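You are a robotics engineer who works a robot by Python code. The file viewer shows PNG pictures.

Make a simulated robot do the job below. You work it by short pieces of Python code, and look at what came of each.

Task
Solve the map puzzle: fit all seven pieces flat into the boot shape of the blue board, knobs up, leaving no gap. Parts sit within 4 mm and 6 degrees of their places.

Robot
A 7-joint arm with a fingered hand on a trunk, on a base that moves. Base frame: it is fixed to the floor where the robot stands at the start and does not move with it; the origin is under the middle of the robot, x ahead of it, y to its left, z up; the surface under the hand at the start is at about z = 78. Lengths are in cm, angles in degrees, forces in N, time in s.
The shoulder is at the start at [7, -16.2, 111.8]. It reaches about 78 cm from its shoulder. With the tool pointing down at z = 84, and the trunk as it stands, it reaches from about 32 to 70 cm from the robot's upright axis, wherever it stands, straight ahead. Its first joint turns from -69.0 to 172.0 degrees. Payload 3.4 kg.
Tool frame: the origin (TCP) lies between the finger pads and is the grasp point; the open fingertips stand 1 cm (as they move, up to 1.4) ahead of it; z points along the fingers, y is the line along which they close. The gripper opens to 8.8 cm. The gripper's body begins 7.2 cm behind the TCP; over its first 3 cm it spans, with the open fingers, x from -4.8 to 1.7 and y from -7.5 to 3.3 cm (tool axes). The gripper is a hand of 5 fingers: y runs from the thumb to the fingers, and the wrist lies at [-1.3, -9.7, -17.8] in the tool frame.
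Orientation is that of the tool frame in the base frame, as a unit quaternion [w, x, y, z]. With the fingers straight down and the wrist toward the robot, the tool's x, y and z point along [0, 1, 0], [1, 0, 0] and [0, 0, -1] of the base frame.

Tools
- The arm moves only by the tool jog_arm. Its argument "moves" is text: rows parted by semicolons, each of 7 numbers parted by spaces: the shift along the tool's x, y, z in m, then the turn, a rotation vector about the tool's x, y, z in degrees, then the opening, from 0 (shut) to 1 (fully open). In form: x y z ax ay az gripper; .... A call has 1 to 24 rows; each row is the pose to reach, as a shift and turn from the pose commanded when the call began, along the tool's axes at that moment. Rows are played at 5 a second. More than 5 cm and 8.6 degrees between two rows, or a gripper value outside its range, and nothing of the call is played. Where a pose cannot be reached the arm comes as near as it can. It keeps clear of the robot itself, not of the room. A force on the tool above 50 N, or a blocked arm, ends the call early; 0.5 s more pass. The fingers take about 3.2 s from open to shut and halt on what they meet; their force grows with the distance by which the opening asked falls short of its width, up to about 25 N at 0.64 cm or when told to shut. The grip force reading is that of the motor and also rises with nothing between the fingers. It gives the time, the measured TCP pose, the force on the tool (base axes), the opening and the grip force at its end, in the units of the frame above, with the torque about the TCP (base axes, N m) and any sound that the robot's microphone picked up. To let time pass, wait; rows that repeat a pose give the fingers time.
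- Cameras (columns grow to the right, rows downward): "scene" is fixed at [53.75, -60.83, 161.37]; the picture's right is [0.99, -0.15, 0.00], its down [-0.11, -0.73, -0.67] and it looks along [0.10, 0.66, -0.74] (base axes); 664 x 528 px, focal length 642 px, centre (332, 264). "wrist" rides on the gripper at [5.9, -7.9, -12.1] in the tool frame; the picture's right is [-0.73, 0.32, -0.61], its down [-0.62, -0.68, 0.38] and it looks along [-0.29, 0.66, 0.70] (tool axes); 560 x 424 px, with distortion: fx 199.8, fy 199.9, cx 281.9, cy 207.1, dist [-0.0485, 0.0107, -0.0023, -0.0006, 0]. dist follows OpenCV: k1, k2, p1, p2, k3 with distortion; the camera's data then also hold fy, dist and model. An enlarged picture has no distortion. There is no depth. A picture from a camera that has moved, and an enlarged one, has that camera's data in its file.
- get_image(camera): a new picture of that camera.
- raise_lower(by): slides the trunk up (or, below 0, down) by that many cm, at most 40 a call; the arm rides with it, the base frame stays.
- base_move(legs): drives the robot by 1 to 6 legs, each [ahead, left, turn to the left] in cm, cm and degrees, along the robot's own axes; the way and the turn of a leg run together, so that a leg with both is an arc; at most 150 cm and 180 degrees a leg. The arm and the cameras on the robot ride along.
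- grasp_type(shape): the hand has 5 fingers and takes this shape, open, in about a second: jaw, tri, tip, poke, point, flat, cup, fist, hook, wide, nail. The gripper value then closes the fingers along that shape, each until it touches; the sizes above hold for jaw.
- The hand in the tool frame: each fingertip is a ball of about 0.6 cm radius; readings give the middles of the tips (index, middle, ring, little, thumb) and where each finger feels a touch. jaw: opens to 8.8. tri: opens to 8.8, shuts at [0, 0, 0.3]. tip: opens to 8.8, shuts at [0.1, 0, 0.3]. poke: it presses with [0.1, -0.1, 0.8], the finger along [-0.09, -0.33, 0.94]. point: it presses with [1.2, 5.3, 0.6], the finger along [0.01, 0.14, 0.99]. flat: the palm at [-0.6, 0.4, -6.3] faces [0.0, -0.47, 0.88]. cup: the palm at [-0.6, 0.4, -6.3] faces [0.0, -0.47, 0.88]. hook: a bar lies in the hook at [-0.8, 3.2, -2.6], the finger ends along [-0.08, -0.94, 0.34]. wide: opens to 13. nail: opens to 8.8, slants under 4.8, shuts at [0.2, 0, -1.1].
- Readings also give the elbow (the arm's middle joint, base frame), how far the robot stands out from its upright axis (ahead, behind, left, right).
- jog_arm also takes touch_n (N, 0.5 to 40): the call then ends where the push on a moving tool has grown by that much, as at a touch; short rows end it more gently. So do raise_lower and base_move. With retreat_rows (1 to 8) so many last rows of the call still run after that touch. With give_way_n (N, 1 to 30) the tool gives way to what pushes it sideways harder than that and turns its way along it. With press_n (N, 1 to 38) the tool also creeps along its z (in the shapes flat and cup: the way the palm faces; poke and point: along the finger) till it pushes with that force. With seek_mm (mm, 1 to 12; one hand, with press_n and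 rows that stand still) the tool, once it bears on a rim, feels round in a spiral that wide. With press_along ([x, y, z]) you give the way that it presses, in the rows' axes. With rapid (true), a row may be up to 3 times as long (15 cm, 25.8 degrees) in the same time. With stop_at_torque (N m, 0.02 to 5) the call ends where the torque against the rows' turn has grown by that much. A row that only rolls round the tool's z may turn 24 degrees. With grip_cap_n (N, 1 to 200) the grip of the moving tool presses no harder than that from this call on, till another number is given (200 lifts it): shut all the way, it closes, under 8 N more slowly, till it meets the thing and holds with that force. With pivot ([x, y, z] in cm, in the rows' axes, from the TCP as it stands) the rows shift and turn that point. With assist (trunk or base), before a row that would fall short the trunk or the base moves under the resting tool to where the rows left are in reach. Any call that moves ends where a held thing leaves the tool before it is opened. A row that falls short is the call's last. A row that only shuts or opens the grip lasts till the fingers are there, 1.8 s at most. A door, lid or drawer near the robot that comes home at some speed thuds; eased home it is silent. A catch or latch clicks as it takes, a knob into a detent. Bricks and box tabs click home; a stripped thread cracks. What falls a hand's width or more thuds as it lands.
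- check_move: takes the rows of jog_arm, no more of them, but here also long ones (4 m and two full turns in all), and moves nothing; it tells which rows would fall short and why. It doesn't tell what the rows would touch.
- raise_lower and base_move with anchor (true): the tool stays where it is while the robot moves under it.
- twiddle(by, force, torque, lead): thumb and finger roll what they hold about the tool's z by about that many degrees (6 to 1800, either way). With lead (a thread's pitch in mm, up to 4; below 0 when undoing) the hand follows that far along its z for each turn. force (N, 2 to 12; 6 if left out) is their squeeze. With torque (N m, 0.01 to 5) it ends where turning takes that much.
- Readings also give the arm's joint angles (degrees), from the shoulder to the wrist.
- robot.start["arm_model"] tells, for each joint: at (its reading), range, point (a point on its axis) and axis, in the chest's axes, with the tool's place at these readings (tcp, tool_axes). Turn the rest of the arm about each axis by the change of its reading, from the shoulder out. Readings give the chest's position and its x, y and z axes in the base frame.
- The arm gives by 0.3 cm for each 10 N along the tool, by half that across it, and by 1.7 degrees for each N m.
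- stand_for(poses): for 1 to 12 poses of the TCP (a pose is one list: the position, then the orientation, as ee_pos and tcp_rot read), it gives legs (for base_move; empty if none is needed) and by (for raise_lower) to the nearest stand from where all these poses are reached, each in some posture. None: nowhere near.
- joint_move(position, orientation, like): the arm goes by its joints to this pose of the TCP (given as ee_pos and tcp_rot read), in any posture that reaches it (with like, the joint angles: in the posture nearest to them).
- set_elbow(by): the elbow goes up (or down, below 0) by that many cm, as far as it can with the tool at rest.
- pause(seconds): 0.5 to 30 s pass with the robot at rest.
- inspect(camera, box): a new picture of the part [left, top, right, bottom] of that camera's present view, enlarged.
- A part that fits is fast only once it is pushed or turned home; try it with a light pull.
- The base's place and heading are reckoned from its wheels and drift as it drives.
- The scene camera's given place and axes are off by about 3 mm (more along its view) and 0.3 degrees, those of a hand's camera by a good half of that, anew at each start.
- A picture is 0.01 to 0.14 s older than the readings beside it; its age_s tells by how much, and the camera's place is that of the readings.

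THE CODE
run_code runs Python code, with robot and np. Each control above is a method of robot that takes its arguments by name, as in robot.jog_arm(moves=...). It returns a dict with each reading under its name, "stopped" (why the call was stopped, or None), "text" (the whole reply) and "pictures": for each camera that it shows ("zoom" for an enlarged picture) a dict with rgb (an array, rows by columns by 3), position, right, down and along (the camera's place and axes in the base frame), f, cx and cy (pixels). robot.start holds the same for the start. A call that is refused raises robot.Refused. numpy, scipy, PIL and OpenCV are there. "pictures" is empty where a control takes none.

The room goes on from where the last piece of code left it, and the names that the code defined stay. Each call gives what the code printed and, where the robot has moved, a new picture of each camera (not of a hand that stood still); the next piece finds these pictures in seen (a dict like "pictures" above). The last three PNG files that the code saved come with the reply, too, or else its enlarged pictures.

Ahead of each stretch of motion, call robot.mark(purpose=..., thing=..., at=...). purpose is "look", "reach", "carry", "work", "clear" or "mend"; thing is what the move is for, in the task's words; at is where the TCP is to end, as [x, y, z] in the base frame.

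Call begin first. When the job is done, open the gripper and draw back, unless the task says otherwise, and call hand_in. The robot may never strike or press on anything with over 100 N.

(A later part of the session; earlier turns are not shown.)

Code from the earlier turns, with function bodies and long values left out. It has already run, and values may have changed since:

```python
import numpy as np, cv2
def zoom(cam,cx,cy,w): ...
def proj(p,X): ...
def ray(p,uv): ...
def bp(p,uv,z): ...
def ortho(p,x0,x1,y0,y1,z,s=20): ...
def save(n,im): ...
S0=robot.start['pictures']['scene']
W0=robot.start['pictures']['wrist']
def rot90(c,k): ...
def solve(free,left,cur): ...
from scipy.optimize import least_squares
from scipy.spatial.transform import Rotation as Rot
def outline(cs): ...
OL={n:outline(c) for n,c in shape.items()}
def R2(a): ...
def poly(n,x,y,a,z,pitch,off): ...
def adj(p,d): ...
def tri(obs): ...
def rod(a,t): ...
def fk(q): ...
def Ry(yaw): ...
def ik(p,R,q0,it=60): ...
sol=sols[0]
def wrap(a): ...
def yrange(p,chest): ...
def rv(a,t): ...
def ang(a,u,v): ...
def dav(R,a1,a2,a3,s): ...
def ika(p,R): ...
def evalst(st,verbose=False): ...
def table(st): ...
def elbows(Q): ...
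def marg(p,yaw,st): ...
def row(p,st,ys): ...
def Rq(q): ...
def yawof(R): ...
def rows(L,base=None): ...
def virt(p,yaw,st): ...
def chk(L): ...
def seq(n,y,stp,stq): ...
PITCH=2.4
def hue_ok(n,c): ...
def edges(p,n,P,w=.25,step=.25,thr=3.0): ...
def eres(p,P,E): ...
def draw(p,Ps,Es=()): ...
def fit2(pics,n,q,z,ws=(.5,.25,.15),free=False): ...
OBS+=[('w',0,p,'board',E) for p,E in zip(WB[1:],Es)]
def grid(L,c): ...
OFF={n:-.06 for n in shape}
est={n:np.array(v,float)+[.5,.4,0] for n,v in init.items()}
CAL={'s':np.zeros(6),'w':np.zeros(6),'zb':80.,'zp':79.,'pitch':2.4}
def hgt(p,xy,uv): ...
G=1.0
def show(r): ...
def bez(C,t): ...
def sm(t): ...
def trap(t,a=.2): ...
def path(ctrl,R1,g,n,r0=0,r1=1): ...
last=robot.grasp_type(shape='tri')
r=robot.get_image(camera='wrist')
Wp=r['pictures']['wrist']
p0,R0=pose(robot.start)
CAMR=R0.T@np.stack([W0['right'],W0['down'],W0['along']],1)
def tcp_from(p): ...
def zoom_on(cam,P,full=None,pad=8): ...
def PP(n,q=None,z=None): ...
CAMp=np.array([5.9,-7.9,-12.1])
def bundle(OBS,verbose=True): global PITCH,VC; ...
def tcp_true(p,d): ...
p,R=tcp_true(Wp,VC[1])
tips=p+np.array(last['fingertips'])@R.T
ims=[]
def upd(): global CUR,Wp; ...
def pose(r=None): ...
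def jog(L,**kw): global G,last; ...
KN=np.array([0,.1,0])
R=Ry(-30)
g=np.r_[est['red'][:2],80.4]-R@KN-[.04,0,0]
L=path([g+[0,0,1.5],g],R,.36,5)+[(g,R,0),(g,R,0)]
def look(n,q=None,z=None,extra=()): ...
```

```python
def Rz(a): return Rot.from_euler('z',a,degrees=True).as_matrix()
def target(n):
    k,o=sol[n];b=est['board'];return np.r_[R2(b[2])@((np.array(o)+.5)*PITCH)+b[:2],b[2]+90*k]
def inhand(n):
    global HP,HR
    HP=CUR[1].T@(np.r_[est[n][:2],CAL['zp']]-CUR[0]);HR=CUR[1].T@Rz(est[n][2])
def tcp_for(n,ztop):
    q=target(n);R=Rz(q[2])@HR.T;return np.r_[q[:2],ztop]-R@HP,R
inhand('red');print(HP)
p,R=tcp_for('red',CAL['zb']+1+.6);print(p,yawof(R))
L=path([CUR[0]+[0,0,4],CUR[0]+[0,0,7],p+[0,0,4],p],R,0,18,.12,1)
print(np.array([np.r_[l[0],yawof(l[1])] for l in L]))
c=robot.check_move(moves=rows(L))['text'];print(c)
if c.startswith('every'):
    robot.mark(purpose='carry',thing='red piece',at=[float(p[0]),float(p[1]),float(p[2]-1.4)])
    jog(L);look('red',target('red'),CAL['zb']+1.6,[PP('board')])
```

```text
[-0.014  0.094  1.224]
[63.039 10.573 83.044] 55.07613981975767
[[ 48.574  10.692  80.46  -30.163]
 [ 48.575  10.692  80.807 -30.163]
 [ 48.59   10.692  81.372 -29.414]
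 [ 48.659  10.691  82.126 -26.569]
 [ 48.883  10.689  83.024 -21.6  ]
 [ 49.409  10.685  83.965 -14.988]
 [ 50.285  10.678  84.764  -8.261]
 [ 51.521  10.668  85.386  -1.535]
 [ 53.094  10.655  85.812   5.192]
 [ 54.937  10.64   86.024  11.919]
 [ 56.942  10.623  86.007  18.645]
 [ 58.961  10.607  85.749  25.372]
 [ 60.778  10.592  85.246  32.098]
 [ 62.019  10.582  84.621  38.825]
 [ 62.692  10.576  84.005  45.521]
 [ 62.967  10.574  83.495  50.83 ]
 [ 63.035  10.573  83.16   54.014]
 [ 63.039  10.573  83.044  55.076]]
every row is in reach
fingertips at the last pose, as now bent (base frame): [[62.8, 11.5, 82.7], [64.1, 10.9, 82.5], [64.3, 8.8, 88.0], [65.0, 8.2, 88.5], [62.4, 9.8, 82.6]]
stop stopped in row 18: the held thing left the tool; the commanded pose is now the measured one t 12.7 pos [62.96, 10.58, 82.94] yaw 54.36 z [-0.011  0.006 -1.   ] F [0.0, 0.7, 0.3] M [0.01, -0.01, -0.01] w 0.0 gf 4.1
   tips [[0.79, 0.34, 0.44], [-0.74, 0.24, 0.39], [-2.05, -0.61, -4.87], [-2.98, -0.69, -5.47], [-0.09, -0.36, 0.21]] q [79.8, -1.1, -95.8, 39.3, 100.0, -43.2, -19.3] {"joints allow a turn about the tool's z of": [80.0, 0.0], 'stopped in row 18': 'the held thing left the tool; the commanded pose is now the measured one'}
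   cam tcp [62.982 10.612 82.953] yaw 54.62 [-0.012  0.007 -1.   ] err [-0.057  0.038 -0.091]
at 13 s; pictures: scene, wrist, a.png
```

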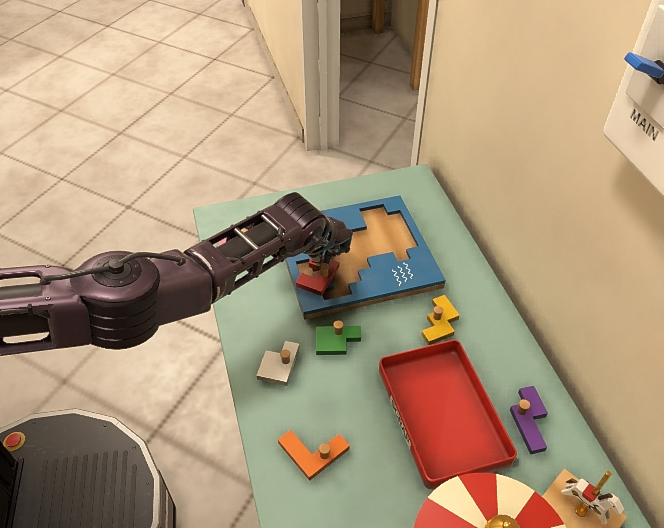

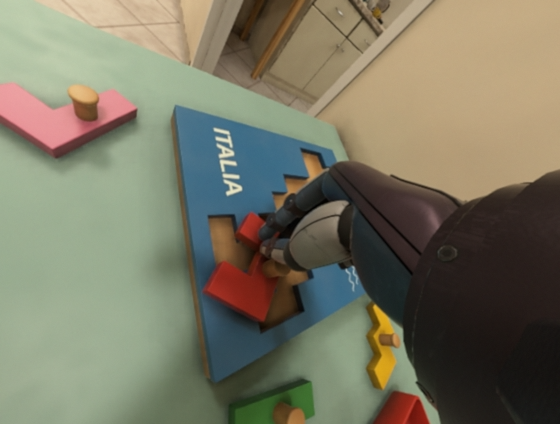

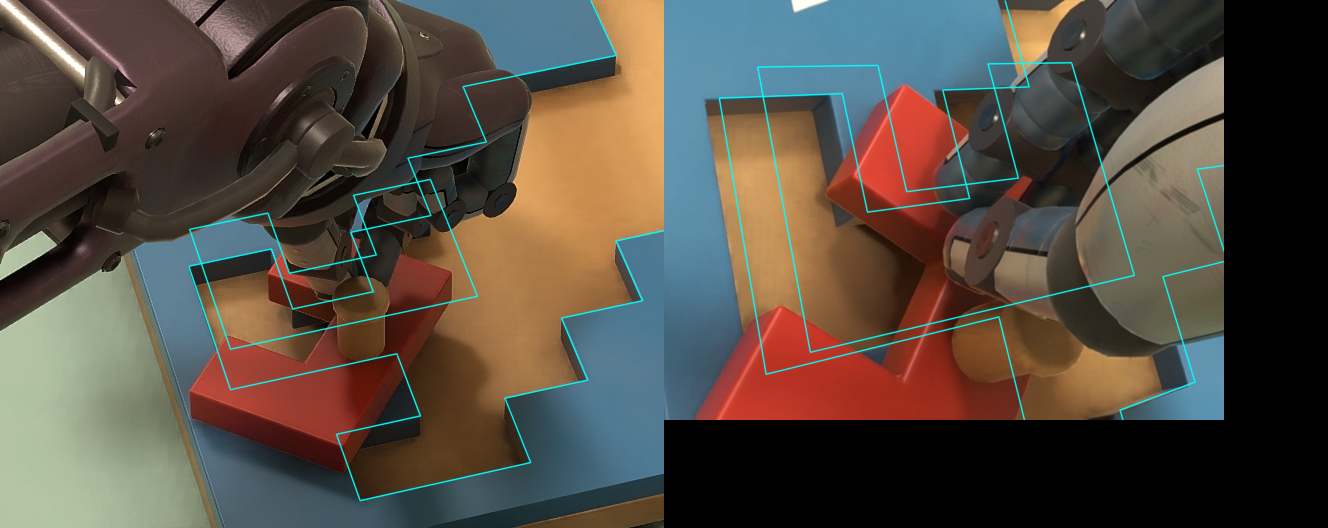

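```python
Sp=robot.get_image(camera='scene')['pictures']['scene']
ims=[]
for n in['pink','board','yellow']:
    z=zoom_on('wrist',PP(n),Wp);a=adj(z,CAL['w'])
    q,Es,e,P=fit2([a],n,est[n],PP(n)[0,2],ws=(.35,.2,.12));print(n,q,q-est[n],e,len(Es[0]));ims.append(draw(a,[P],Es));OBS.append(('w',2,z,n,Es[0]))
zs=[adj(zoom('scene',x,y,110),CAL['s']) for x,y in [(395,228),(345,280)]]
q,Es,e,P=fit2(zs,'board',est['board'],CAL['zb'],ws=(.2,.12));print('board by scene',q-est['board'])
bundle(OBS)
a=adj(zoom('scene',320,275,110),CAL['s'])
k=bp(adj(Sp,CAL['s']),np.array([324,277.]),CAL['zb']+1);print(k)
q,Es,e,P=fit2([a],'red',[k[0],k[1],145],CAL['zb']+1,ws=(.6,.4,.2,.12));print(q,e,len(Es[0]));ims.append(draw(a,[P],Es))
b=adj(zoom_on('wrist',P,Wp),VC[2]);q2,Es,e,P=fit2([b],'red',q,CAL['zb']+1,ws=(.3,.2,.12));print(q2,e,len(Es[0]));ims.append(draw(b,[P],Es))
save('a.png',grid(ims,3))
```

```text
pink [ 50.324  21.374 -34.552] [-0.298 -0.062  0.528] 0.008619951835772355 63
board [60.068  4.186  7.484] [-0.222 -0.06   0.235] 0.014075607158702041 158
yellow [79.955 -0.815 15.897] [-0.228 -0.043  0.082] 0.008129432048485263 76
board by scene [ 0.     0.003 -0.008]
{'s': array([ 0.112, -0.124,  0.465,  0.172,  0.055,  0.059]), 'w': array([ 0.136,  0.118,  0.065,  0.015, -0.125,  0.128]), 'zb': np.float64(80.22866242658752), 'zp': np.float64(79.12591831043501), 'pitch': np.float64(2.399770185761974)} med 0.004012979241722298
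{'board': array([60.242,  4.092,  7.276]), 'green': array([64.043, -1.369, -7.416]), 'orange': array([ 58.915, -21.41 ,  30.983]), 'pink': array([ 50.571,  21.277, -34.999]), 'purple': array([ 87.673, -19.107,   4.257]), 'red': array([48.61 , 10.474, 12.039]), 'white': array([ 55.299,  -5.48 , -22.385]), 'yellow': array([80.133, -0.914, 15.847])}
[[-0.015  0.081 -0.101  0.003 -0.024  0.063]
 [ 0.021 -0.026  0.049  0.109 -0.059 -0.012]
 [ 0.041 -0.014  0.063 -0.104  0.02   0.013]]
[63.187  8.525 81.229]
[ 63.327   9.079 146.217] 0.004801240892252423 78
[ 63.46    8.862 145.967] 0.011310831563171142 72
at 13 s; pictures: a.png
```

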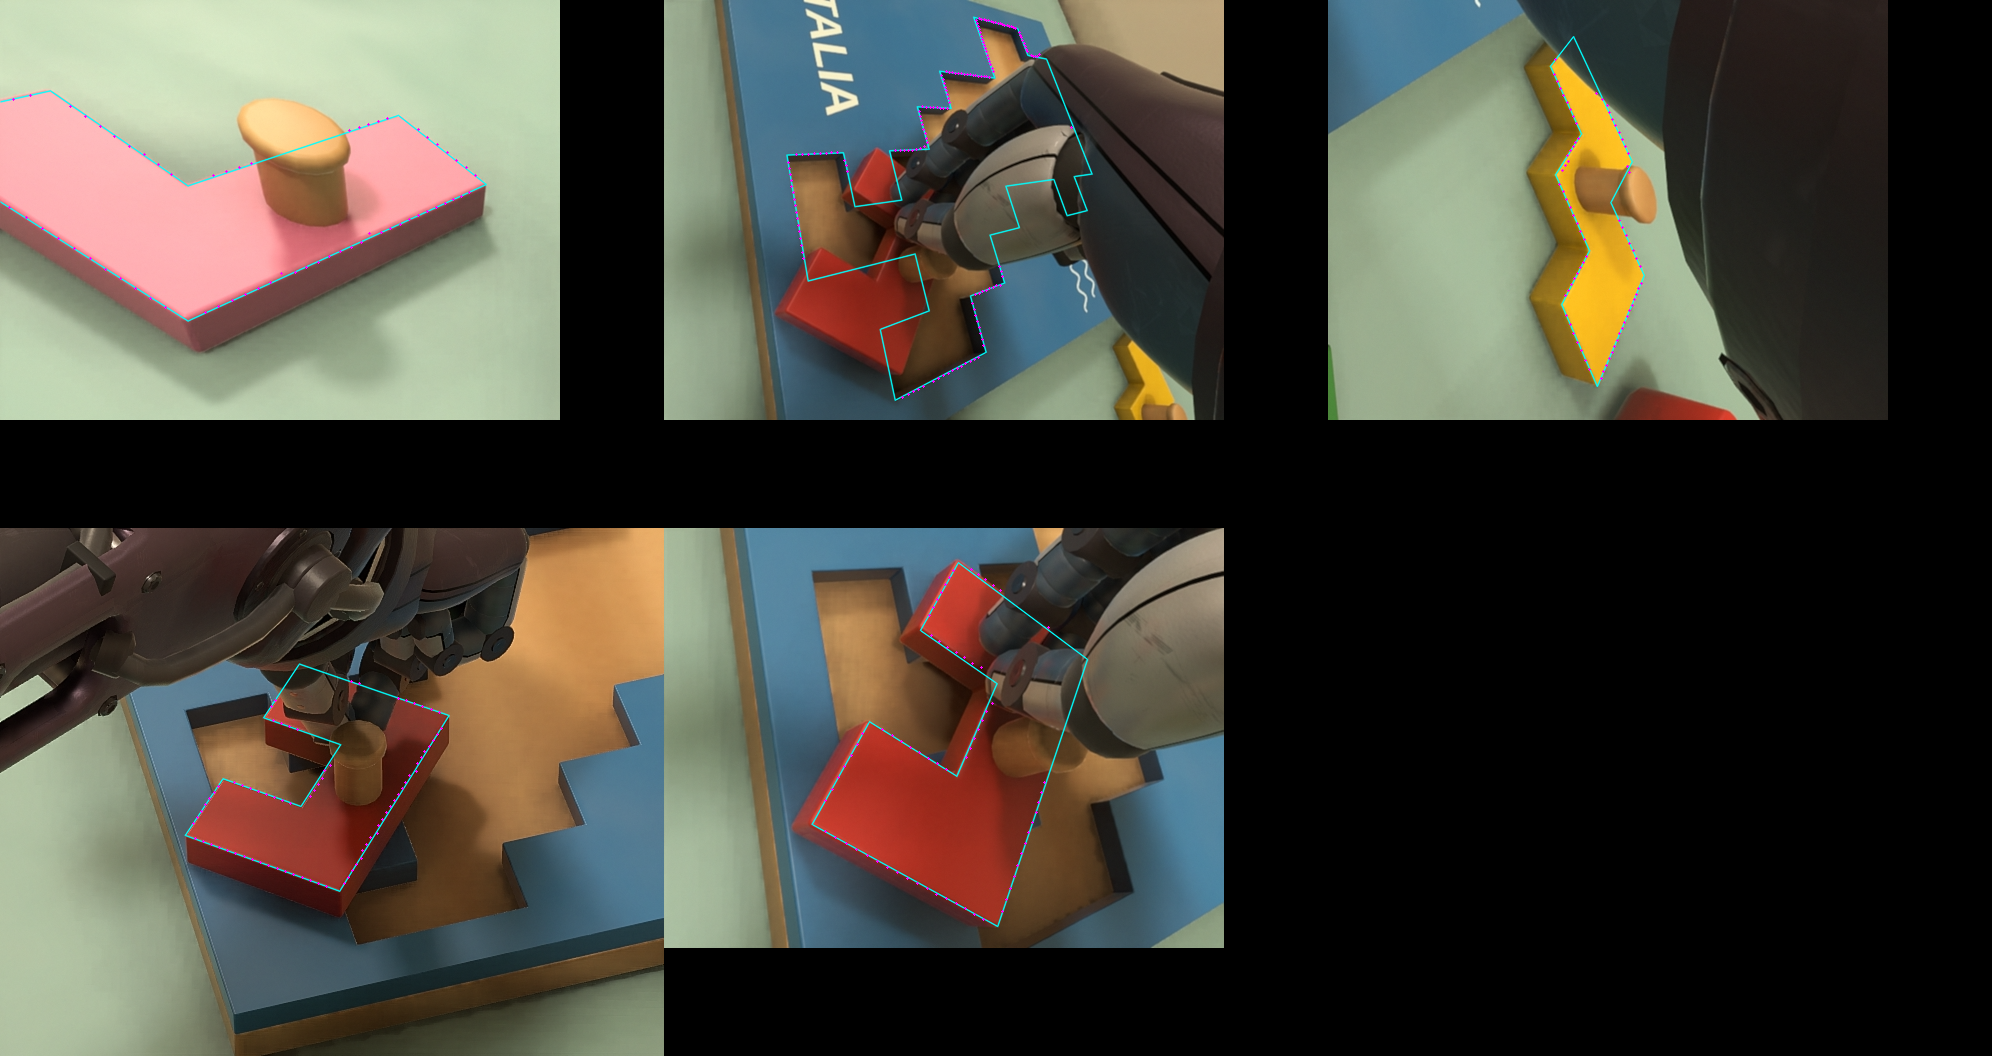

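```python
def R6(q): return Rot.from_rotvec(np.radians([q[4],q[5],0])).as_matrix()@Rz(q[3])
def poly6(n,q): return poly(n,0,0,0,0,PITCH,OFF[n])@R6(q).T+q[:3]
def fit6(pics,n,q,ws=(.3,.2,.12),sd=(1,1,.5,10,5,5)):
    q=np.array(q,float);q0=q.copy()
    for w in ws:
        Es=[edges(p,n,poly6(n,q),w,step=.15) for p in pics]
        def f(q):
            e=np.concatenate([eres(p,poly6(n,q),E) for p,E in zip(pics,Es)])/(w/4)
            return np.r_[e/np.sqrt(1+e*e),(q-q0)/sd]
        r=least_squares(f,q);q=r.x
    print(n,'fit6',q,'sd',np.sqrt(np.diag(np.linalg.inv(r.jac.T@r.jac))),[len(E) for E in Es],'med %.4f'%(np.median(np.abs(r.fun))*w/4))
    save('a.png',grid([draw(p,[poly6(n,q)],[E]) for p,E in zip(pics,Es)],2))
    return q
q6=fit6([a,b],'red',[63.35,8.95,81.35,146,0,0])
save('b.png',cv2.resize((255*(a['rgb'][100:420,150:500]/255.)**.7).astype(np.uint8),None,fx=3,fy=3,interpolation=cv2.INTER_CUBIC))
```

```text
red fit6 [ 63.315   8.899  81.43  146.246   0.009   0.114] sd [0.005 0.007 0.009 0.147 0.164 0.243] [128, 120] med 0.0081
at 13 s; pictures: a.png, b.png
```

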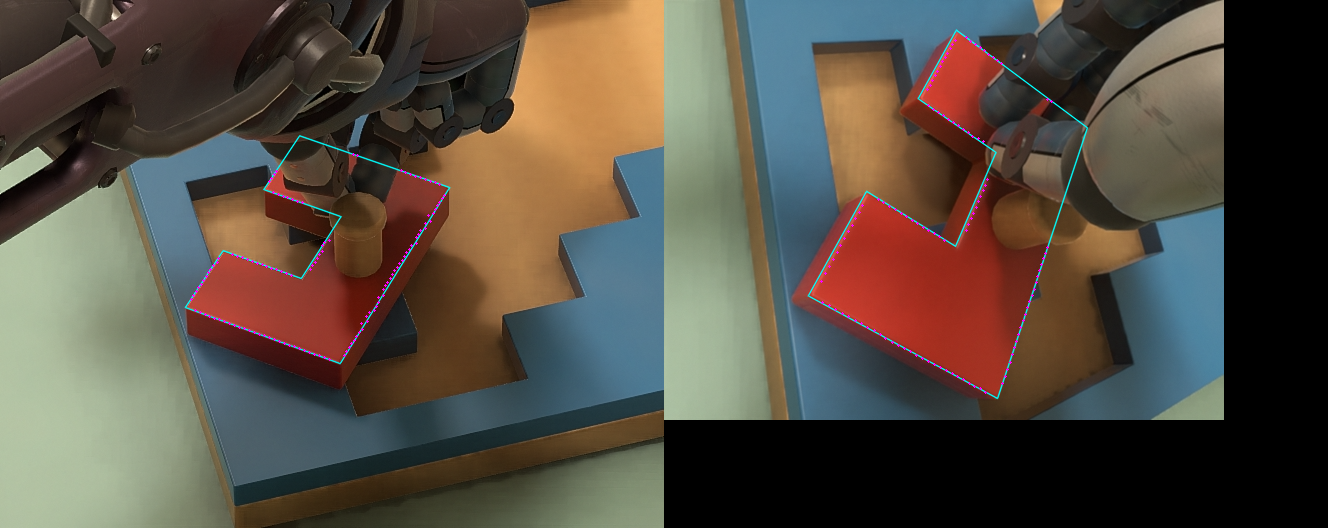

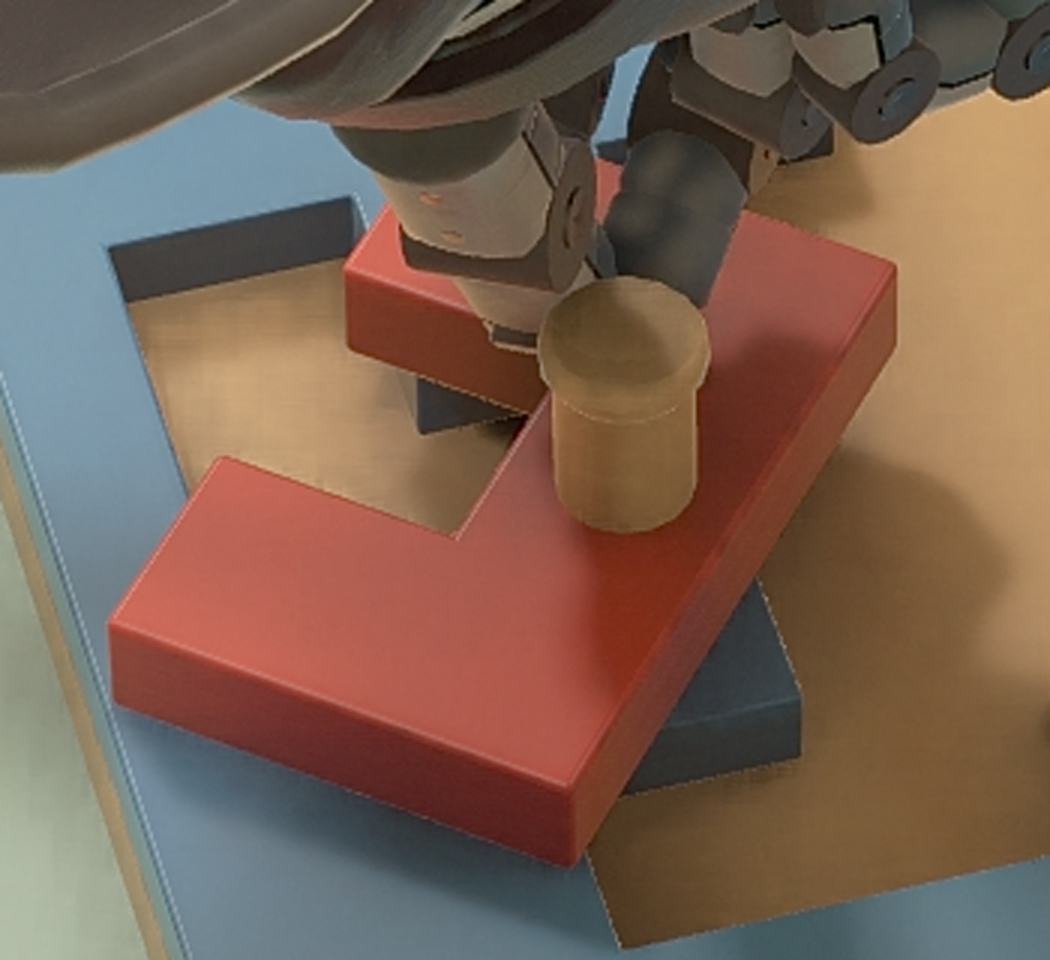

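```python
TH=1.2
est['red_0']=est['red'];OBS=[(c,v,p,'red_0' if n=='red' else n,E) for c,v,p,n,E in OBS]
est['red']=q6[[0,1,3]].copy()
robot.mark(purpose='mend',thing='red piece',at=[float(q6[0]),float(q6[1]),82.8])
p0=CUR[0];h=np.r_[q6[:2],85.6]
jog(path([p0+[-.2,.6,2],p0+[0,0,3.8],h],Ry(50),0,6))
last=robot.grasp_type(shape='tip');G=1.0;show(last);upd()
g=np.r_[q6[:2],q6[2]+1.3]
L=path([g],Ry(50),.3,11,0,1)
jog(L)
def tipview(n,q=None,z=None):
    tips=CUR[0]+np.array(last['fingertips'])@CUR[1].T;ims=[]
    for cam in['scene','wrist']:
        zz=zoom_on(cam,np.vstack([tips[[0,4]],CUR[0]-[0,0,1.5]]),pad=28);a=adj(zz,CAL[cam[0]]);im=cv2.resize(draw(a,[PP(n,q,z)]),None,fx=1.5,fy=1.5)
        im=(255*(im/255.)**.7).astype(np.uint8)
        for T in tips[[0,4]]:
            u=proj(a,T)*1.5;cv2.circle(im,(int(u[0]),int(u[1])),int(1.5*.6*a['f']/((T-a['position'])@a['along'])),(255,255,0),1)
        ims.append(im)
    save('b.png',grid(ims,2))
tipview('red',z=q6[2])
b=adj(zoom_on('wrist',PP('red',z=q6[2]),Wp),CAL['w']);q2,Es,e,P=fit2([b],'red',est['red'],q6[2],ws=(.3,.2,.12));print(q2,e,len(Es[0]),'knob in tool',CUR[1].T@(np.r_[q2[:2],q6[2]]-CUR[0]))
```

```text
stop None t 14.3 pos [63.33, 8.92, 85.64] yaw 49.76 z [ 0.001 -0.004 -1.   ] F [0.5, 0.0, -0.4] M [0.0, 0.0, -0.01] w 0.0 gf 3.0
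   tips [[0.79, 0.4, 0.25], [-0.75, 0.28, 0.31], [-2.1, -0.42, -5.06], [-3.16, -0.65, -5.58], [0.1, -0.28, 0.27]] q [84.1, 4.0, -98.3, 49.0, 94.9, -42.8, -6.4] {"joints allow a turn about the tool's z of": [80.0, -20.0]}
   cam tcp [63.395  8.885 85.597] yaw 49.98 [-0. -0. -1.] err [ 0.079 -0.014 -0.003]
stop None t 15.2 pos [63.33, 8.93, 85.66] yaw 49.76 z [ 0.001 -0.004 -1.   ] F [-0.9, -0.2, 0.0] M [0.02, 0.04, 0.04] w 8.03 gf 0.1
   tips [[0.16, 4.64, 0.32], [-0.74, -0.52, -3.79], [-2.16, -0.6, -4.65], [-3.08, -0.72, -5.25], [0.05, -4.81, 0.16]] q [84.1, 4.0, -98.3, 48.9, 94.9, -42.8, -6.5] {}
stop None t 19.1 pos [63.31, 8.82, 82.85] yaw 49.76 z [ 0.001 -0.004 -1.   ] F [-0.4, 0.5, -0.5] M [0.01, 0.01, -0.01] w 2.71 gf 0.1
   tips [[0.01, 1.93, 0.27], [-0.75, -0.23, -3.9], [-2.13, -0.61, -4.56], [-2.98, -0.67, -5.22], [0.07, -1.91, 0.26]] q [80.6, 2.8, -97.8, 45.8, 94.1, -40.9, -8.9] {"joints allow a turn about the tool's z of": [0.0, -10.0]}
   cam tcp [63.275  8.852 82.657] yaw 49.89 [-0.001  0.    -1.   ] err [-0.041 -0.047 -0.073]
[ 63.259   8.794 146.   ] 0.009635682775023469 75 knob in tool [-0.026 -0.054  1.227]
at 19 s; pictures: scene, wrist, b.png
```

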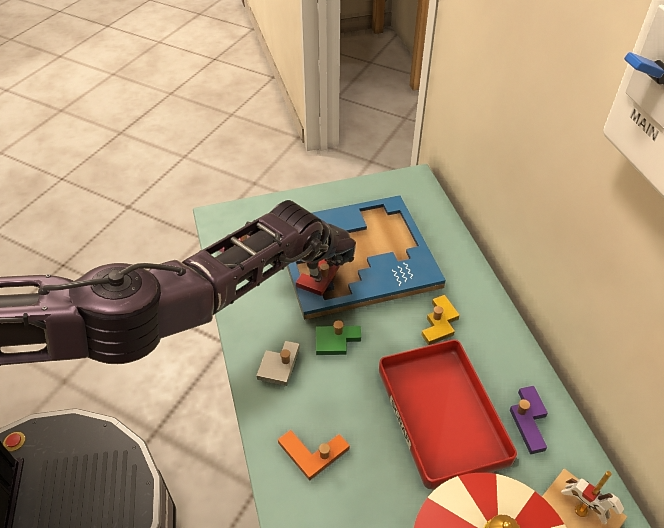

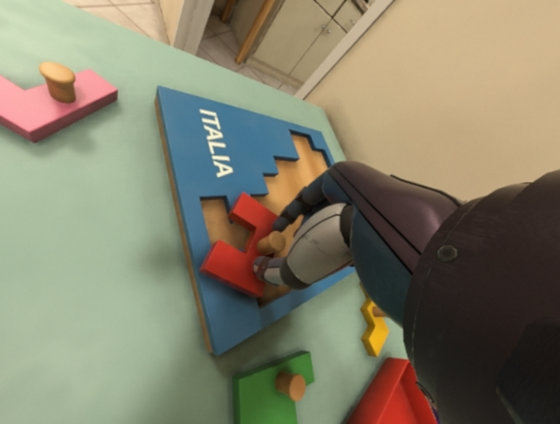

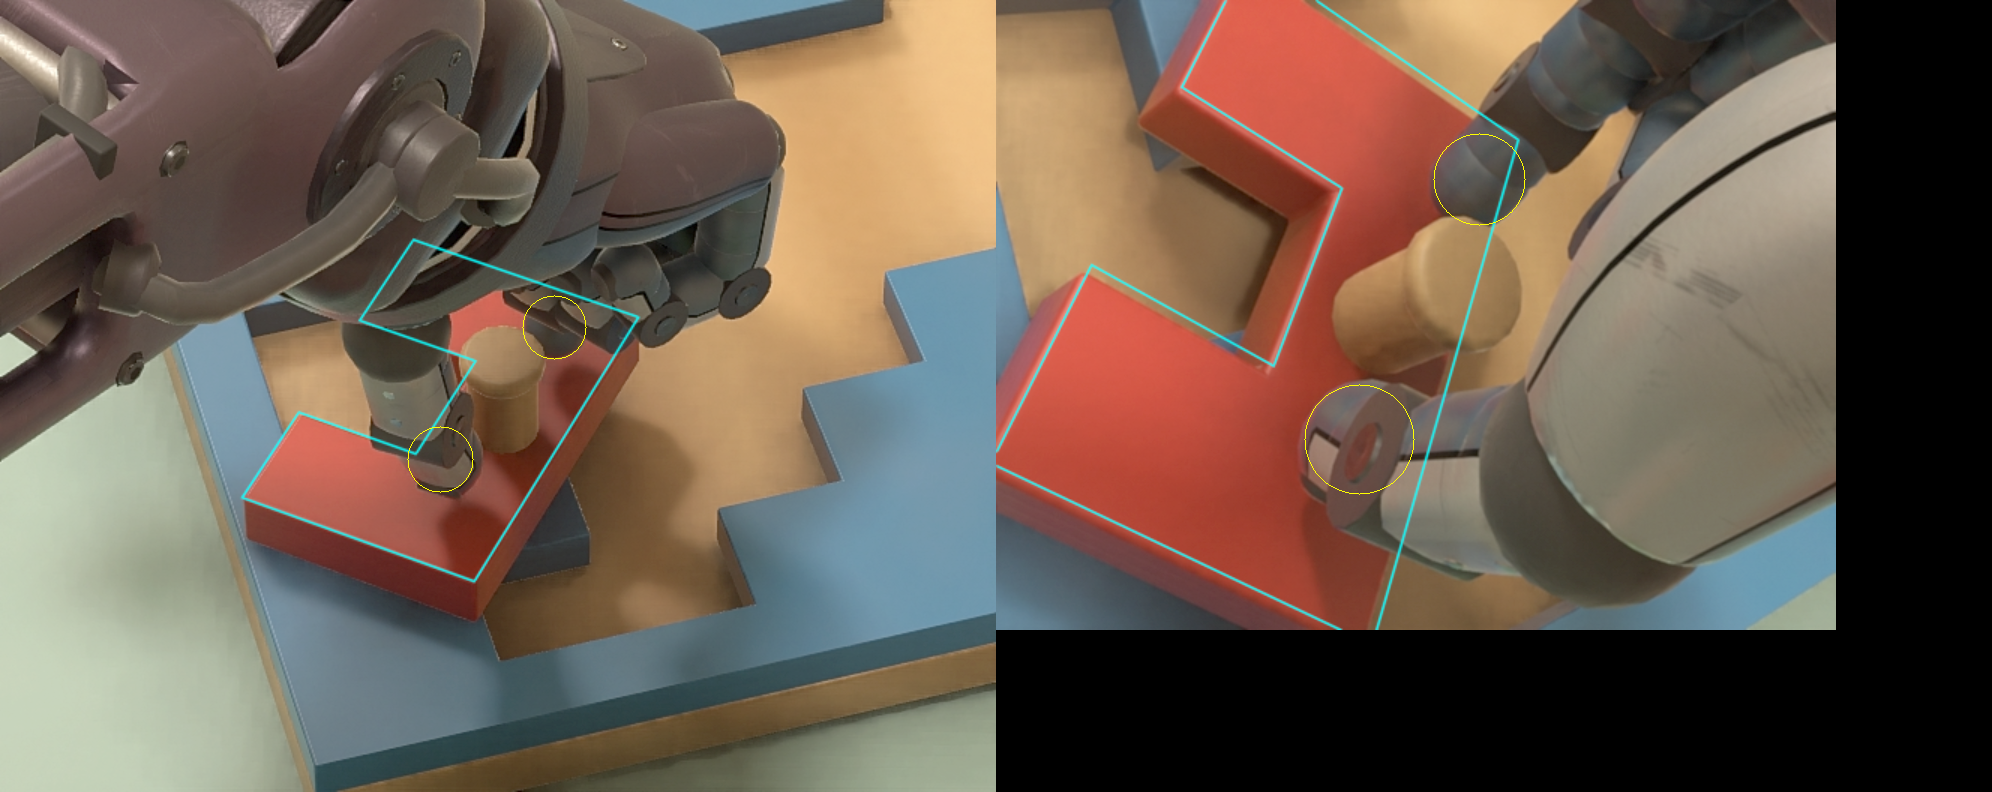

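```python
p=CUR[0]+CUR[1]@[-.08,-.04,0];R=CUR[1]
jog([(p,R,.24),(p,R,0),(p,R,0)],grip_cap_n=5)
tipview('red',z=q6[2])
b=adj(zoom_on('wrist',PP('red',z=q6[2]),Wp),CAL['w']);q2,Es,e,P=fit2([b],'red',est['red'],q6[2],ws=(.3,.2,.12));print(q2,e,len(Es[0]),'knob in tool',CUR[1].T@(np.r_[q2[:2],q6[2]]-CUR[0]))
HP=CUR[1].T@(np.r_[q2[:2],q6[2]]-CUR[0]);HR=CUR[1].T@Rz(q2[2])
p,R=tcp_for('red',CAL['zb']+TH+.5);print(p,yawof(R))
L=path([CUR[0]+[0,0,1.8],p+[0,0,1.3],p],R,0,12,.15,1)
print(robot.check_move(moves=rows(L))['text'])
```

```text
stop None t 21.2 pos [63.31, 8.79, 82.8] yaw 49.76 z [ 0.001 -0.004 -1.   ] F [0.4, 0.1, 0.6] M [0.02, 0.0, -0.01] w 0.7 gf 4.8
   tips [[0.0, 0.96, 0.38], [-0.66, -0.32, -4.45], [-2.04, -0.61, -5.1], [-2.99, -0.69, -5.62], [0.06, -1.18, 0.22]] q [80.5, 2.9, -97.8, 45.8, 94.1, -40.8, -8.9] {'mean force': [0.38, -0.18, 0.06], 'touch': [[0.12, 0.64, 0.48], None, None, None, [0.01, -0.67, 0.09]], "joints allow a turn about the tool's z of": [0.0, -10.0]}
   cam tcp [63.277  8.816 82.609] yaw 49.90 [-0.001  0.    -1.   ] err [-0.034  0.047 -0.048]
[ 63.242   8.781 148.286] 0.015913180074992095 79 knob in tool [ 0.002 -0.049  1.179]
[63.103 10.495 83.108] -1.1124873983004107
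every row is in reach
fingertips at the last pose, as now bent (base frame): [[64.1, 10.4, 82.9], [62.8, 9.8, 87.9], [62.4, 8.4, 88.4], [62.3, 7.5, 88.9], [62.0, 10.5, 83.1]]
at 21 s; pictures: scene, wrist, b.png
```

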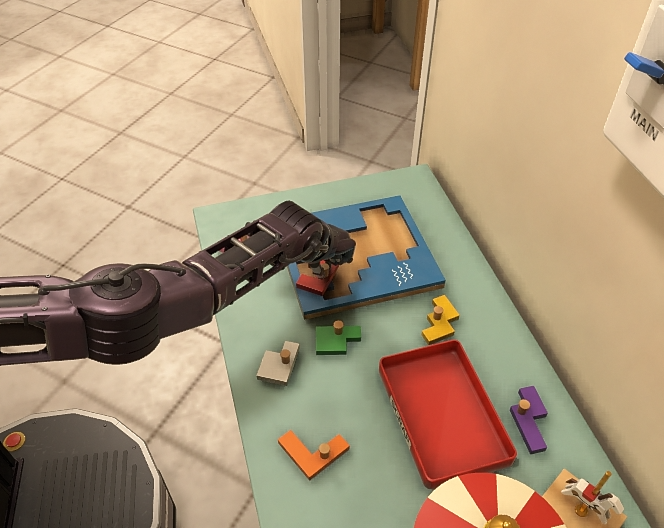

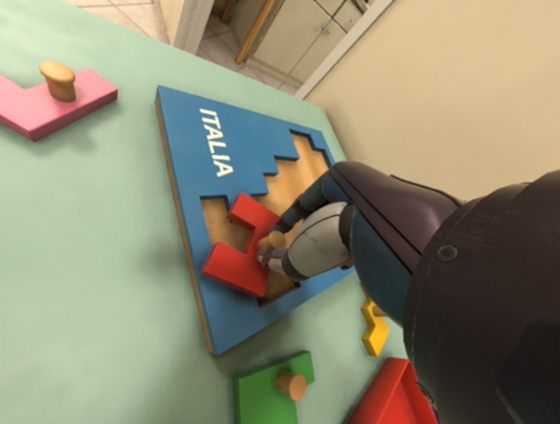

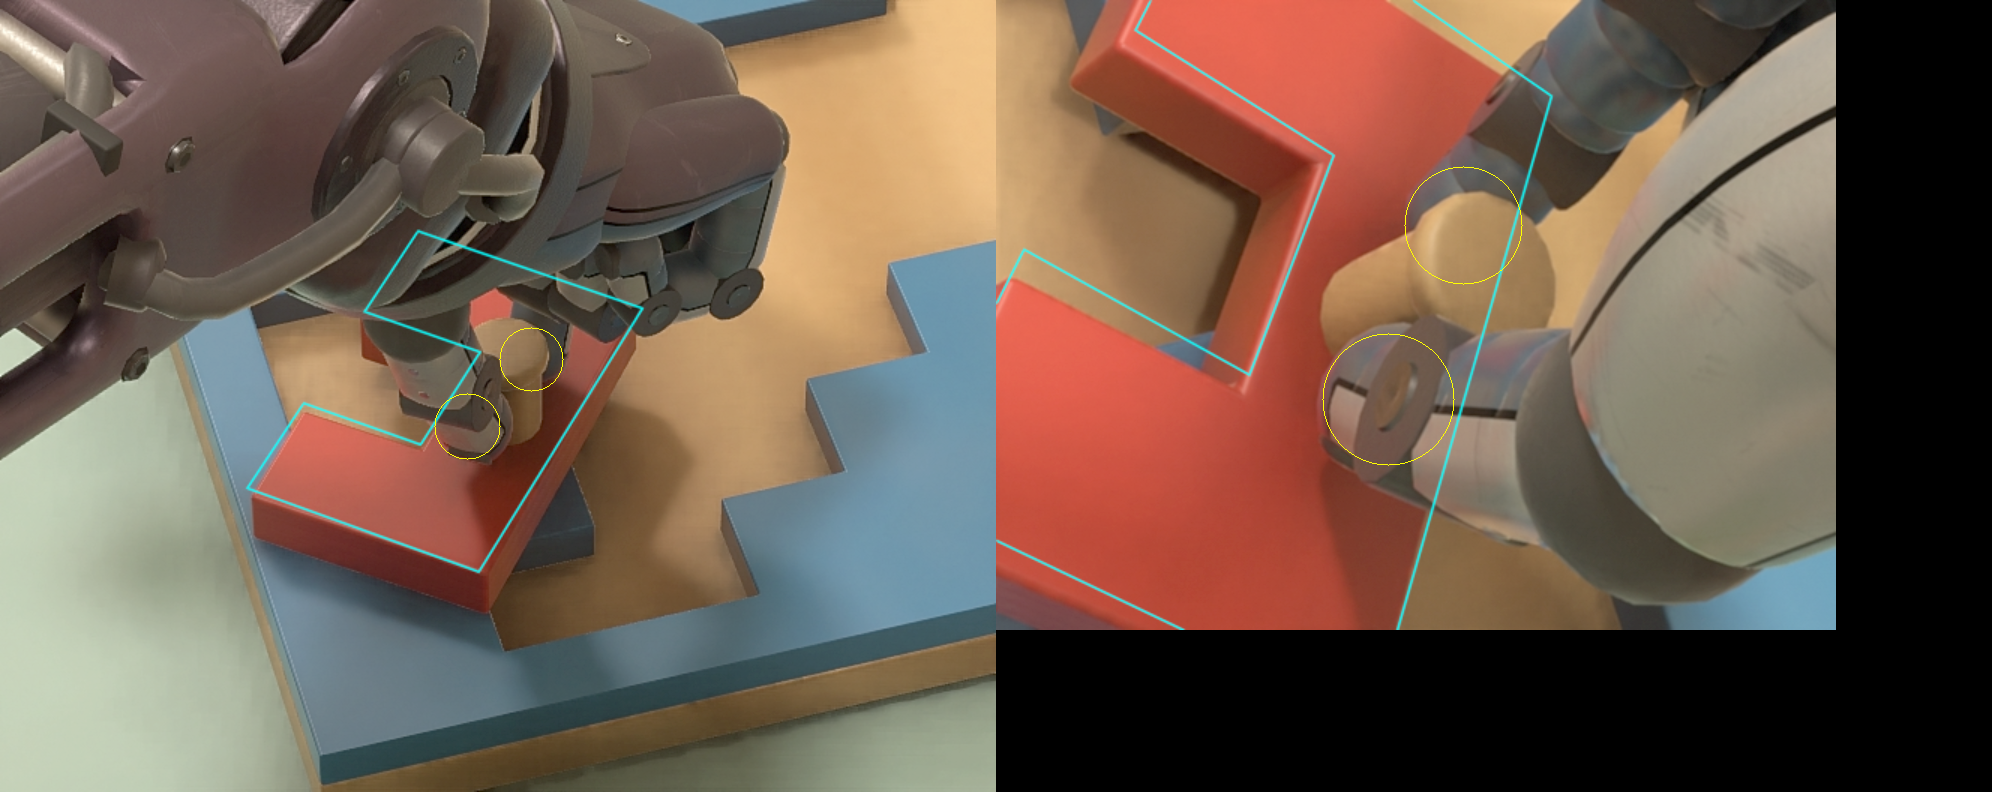

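```python
robot.mark(purpose='carry',thing='red piece',at=[float(p[0]),float(p[1]),float(p[2]-1.3)])
jog(L)
resting={'pink','green','white','yellow','orange','purple'};placed={}
def infront(p,P,m=0):
    uv=proj(p,P);z=(P-p['position'])@p['along'];Hh,Ww=p['rgb'].shape[:2]
    d=P-p['position'];ok=z>.4*np.linalg.norm(d,axis=1)
    return ok&(uv[:,0]>m)&(uv[:,0]<Ww-m)&(uv[:,1]>m)&(uv[:,1]<Hh-m)
HANDPOLY=np.array([(262,240),(300,185),(340,158),(400,172),(460,200),(560,165),(560,424),(440,424),(400,330),(352,270),(290,290),(258,280)],np.float32)
def visible(P):
    a=adj(Wp,CAL['w']);return infront(a,P)&np.array([cv2.pointPolygonTest(HANDPOLY,(float(u),float(v)),False)<0 for u,v in proj(a,P)])
VID=2
def locate(ws=(.35,.2,.12),sd=(.12,.12,.12,.15,.15,.15)):
    global DW,VID,LOBS
    items=[];B=PP('board');v=visible(B);U=OL['board'][0][:,0]
    for m in(v&(U<=4),v&(U>=4)):
        if m.sum()>=2: items.append(('board',zoom_on('wrist',B[m],Wp)))
    for n in resting:
        if visible(PP(n)).mean()>.7: items.append((n,zoom_on('wrist',PP(n),Wp)))
    d=CAL['w'].copy()
    for w in ws:
        Es=[edges(adj(z,d),n,PP(n),w) for n,z in items]
        def f(d):
            e=np.concatenate([eres(adj(z,d),PP(n),E) for (n,z),E in zip(items,Es)])/(w/4)
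            return np.r_[e/np.sqrt(1+e*e),(d-CAL['w'])/sd]
        r=least_squares(f,d);d=r.x
    DW=d;VID+=1;LOBS=[('w',VID,z,n,E) for (n,z),E in zip(items,Es) if len(E)>10]
    print('locate',d-CAL['w'],[(n,len(E)) for (n,z),E in zip(items,Es)],'med %.4f'%(np.median(np.abs(r.fun))*w/4))
    save('c.png',grid([draw(adj(z,d),[PP(n)],[E]) for (n,z),E in zip(items,Es)][:3],3))
def predicted():
    p=CUR[0]+CUR[1]@HP;R=CUR[1]@HR;zz=R[:,2];w=np.cross([0,0,1],zz);Rt=Rot.from_rotvec(w).as_matrix().T@R
    return np.r_[p,np.degrees(np.arctan2(Rt[1,0],Rt[0,0])),np.degrees(w[:2])]
def measure(n,ws=(.4,.25,.12)):
    global Q6,MP
    q=predicted();P=poly6(n,q);print('pred',q)
    MP=[adj(zoom_on('scene',P,Sp),CAL['s']),adj(zoom_on('wrist',P,Wp,pad=14),DW)]
    Q6=fit6(MP,n,q,ws);t=target(n);print('off target',Q6[:2]-t[:2],'yaw %.2f'%wrap(Q6[3]-t[2]),'gap under',(poly6(n,Q6)[:,2]-TH-CAL['zb']).round(2))
locate();measure('red')
```

```text
stop None t 24.0 pos [63.17, 10.47, 83.22] yaw -1.13 z [ 0.001  0.001 -1.   ] F [0.5, 0.6, -0.2] M [-0.02, 0.0, 0.02] w 0.69 gf 5.2
   tips [[0.0, 0.96, 0.38], [-0.75, -0.33, -4.8], [-2.06, -0.48, -5.39], [-3.13, -0.43, -5.83], [0.06, -1.18, 0.22]] q [82.5, -5.5, -102.4, 51.1, 55.1, -60.2, 72.5] {'touch': [[0.04, 0.59, 0.36], None, None, None, [0.04, -0.79, 0.33]], "joints allow a turn about the tool's z of": [30.0, -60.0]}
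   cam tcp [63.305 10.557 83.302] yaw -1.04 [ 0.003  0.005 -1.   ] err [0.203 0.062 0.195]
locate [-0.044  0.14  -0.014 -0.066  0.096  0.045] [('board', 146), ('board', 202), ('green', 75)] med 0.0042
pred [63.26  10.566 82.123 97.346  0.216 -0.191]
red fit6 [63.209 10.534 81.926 96.837 -2.24   2.46 ] sd [0.005 0.006 0.008 0.156 0.274 0.123] [95, 130] med 0.0108
off target [0.156 0.034] yaw -0.44 gap under [0.37 0.21 0.32 0.4  0.52 0.44 0.55 0.7 ]
at 24 s; pictures: scene, wrist, c.png, a.png
```

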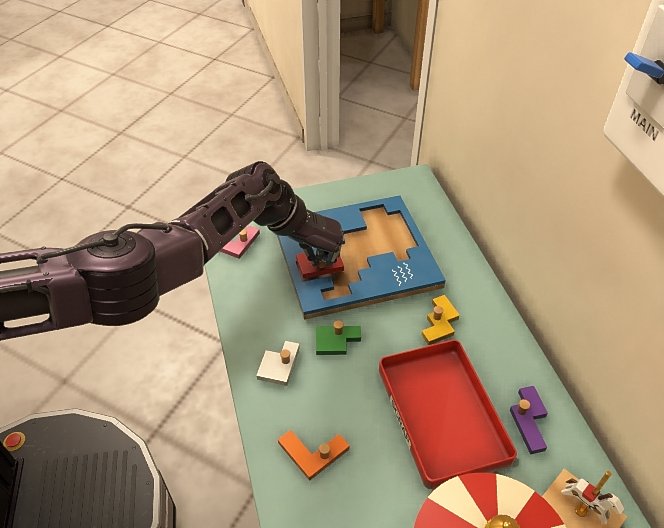

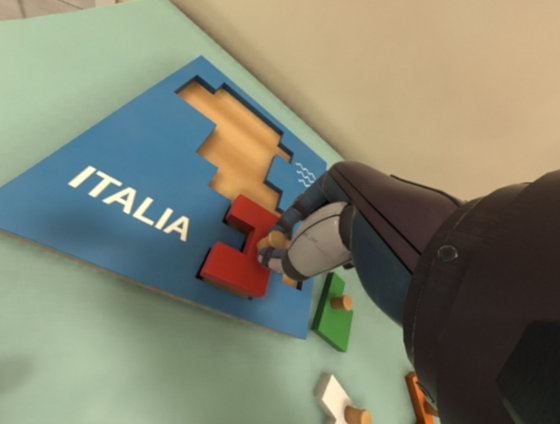

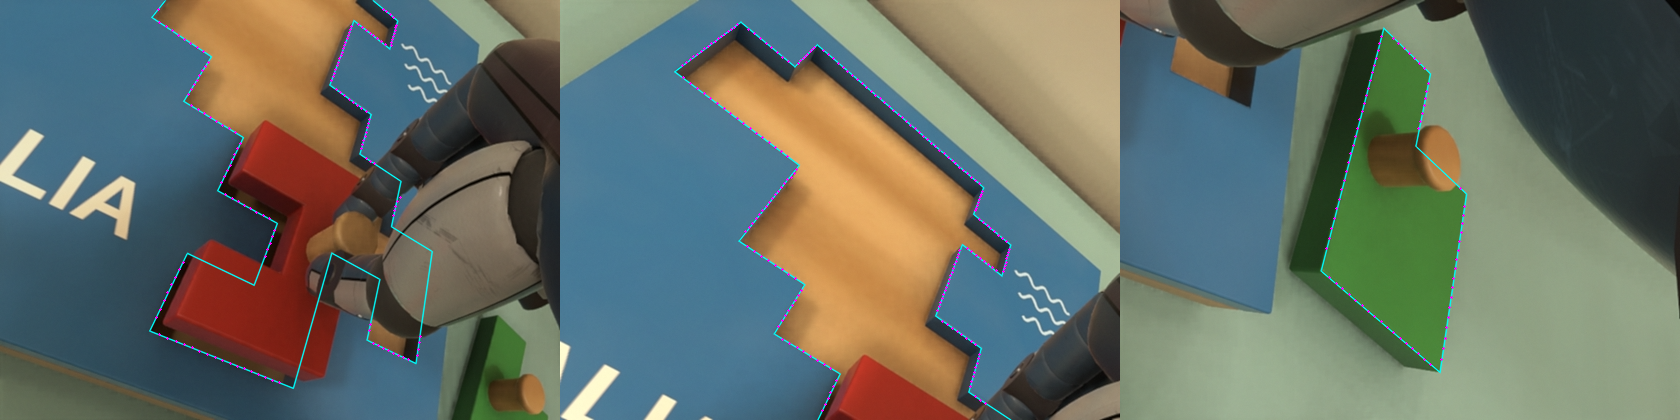

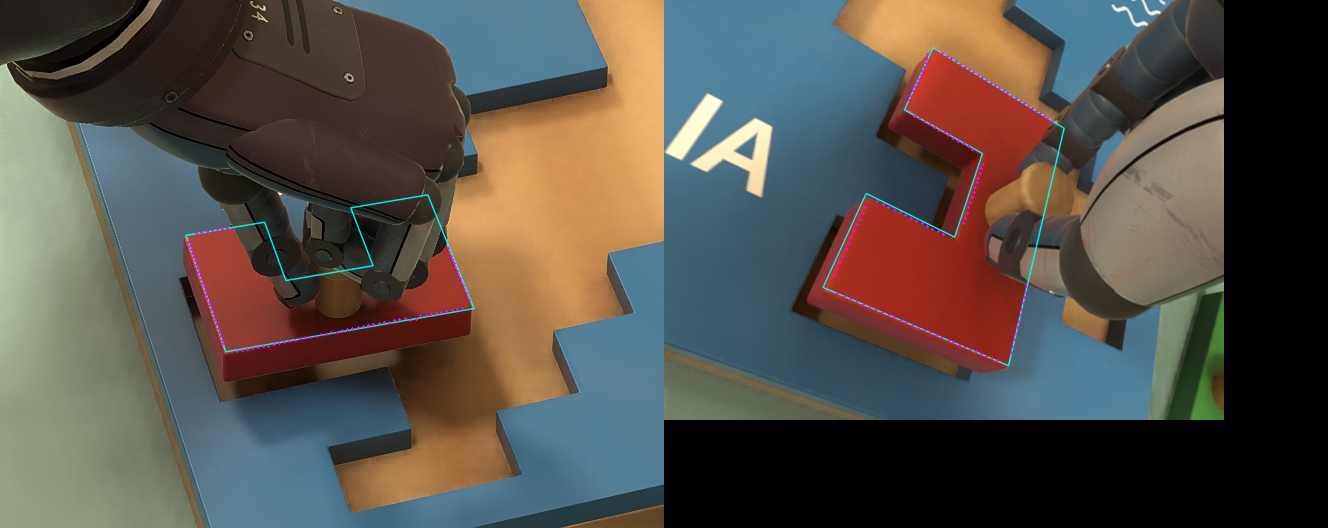

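```python
def fit6(pics,n,q,ws=(.3,.2,.12),sd=(1,1,.5,10,5,5)):
    q=np.array(q,float);q0=q.copy()
    for w in ws:
        P=poly6(n,q);Es=[edges(p,n,P,w,step=.15) for p in pics];Wt=[]
        D=np.roll(P,-1,0)-P;No=np.c_[D[:,1],-D[:,0],0*D[:,0]]
        for p,E in zip(pics,Es):
            crease=((p['position']-P)*No).sum(1)>0;Wt.append(np.where(crease,.4,1)[E[:,0].astype(int)])
        Wt=np.concatenate(Wt)
        def f(q):
            e=np.concatenate([eres(p,poly6(n,q),E) for p,E in zip(pics,Es)])/(w/4)
            return np.r_[Wt*e/np.sqrt(1+e*e),(q-q0)/sd]
        r=least_squares(f,q);q=r.x
    print(n,'fit6',q,'sd',np.sqrt(np.diag(np.linalg.inv(r.jac.T@r.jac))),[len(E) for E in Es],'med %.4f'%(np.median(np.abs(r.fun))*w/4))
    save('a.png',grid([draw(p,[poly6(n,q)],[E]) for p,E in zip(pics,Es)],2))
    return q
measure('red')
def aim(n,ztop,dxy=(0,0)):
    """TCP pose (in the frame of CUR) that brings the measured piece to its place"""
    t=target(n);dR=Rz(t[2])@R6(Q6).T;c=CUR[0]+CUR[1]@HP
    return c+(np.r_[t[:2]+dxy,ztop]-Q6[:3])+dR@(CUR[0]-c),dR@CUR[1]
def rehand():
    global HR,HP
    HR=CUR[1].T@R6(Q6);p,R=tcp_true(Wp,DW);HP=R.T@(Q6[:3]-p);print('HP',HP)
OBS+=LOBS
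rehand();p,R=aim('red',CAL['zb']+TH+.15)
jog(path([p],R,0,4))
locate();measure('red')
```

```text
pred [63.26  10.566 82.123 97.346  0.216 -0.191]
red fit6 [63.14  10.521 81.951 97.034 -1.498  1.644] sd [0.01  0.01  0.012 0.279 0.411 0.162] [95, 129] med 0.0054
off target [0.087 0.022] yaw -0.24 gap under [0.44 0.33 0.4  0.46 0.54 0.48 0.56 0.66]
HP [ 0.034 -0.044  1.289]
stop None t 25.1 pos [62.87, 10.48, 82.9] yaw -1.16 z [ 0.031  0.025 -0.999] F [-0.2, 0.0, -0.6] M [-0.03, -0.01, 0.01] w 0.74 gf 5.2
   tips [[0.12, 1.05, 0.36], [-0.75, -0.33, -4.8], [-2.06, -0.48, -5.39], [-3.13, -0.43, -5.83], [0.19, -1.08, 0.34]] q [78.5, -3.2, -95.3, 54.9, 46.0, -62.6, 73.4] {'touch': [[0.16, 0.58, 0.32], None, None, None, [0.04, -0.72, 0.35]], "joints allow a turn about the tool's z of": [30.0, -70.0]}
   cam tcp [63.052 10.492 82.8  ] yaw -0.99 [ 0.032  0.026 -0.999] err [-0.13  -0.009 -0.129]
locate [-0.02   0.039 -0.095 -0.024  0.078 -0.005] [('board', 140), ('board', 201), ('green', 75)] med 0.0047
pred [63.049 10.561 81.512 97.106 -0.288 -0.014]
red fit6 [62.962 10.615 81.575 95.07   0.27  -1.575] sd [0.013 0.011 0.012 0.314 0.418 0.169] [94, 128] med 0.0059
off target [-0.091  0.116] yaw -2.21 gap under [0.24 0.25 0.19 0.18 0.11 0.12 0.06 0.05]
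at 25 s; pictures: scene, wrist, c.png, a.png
```

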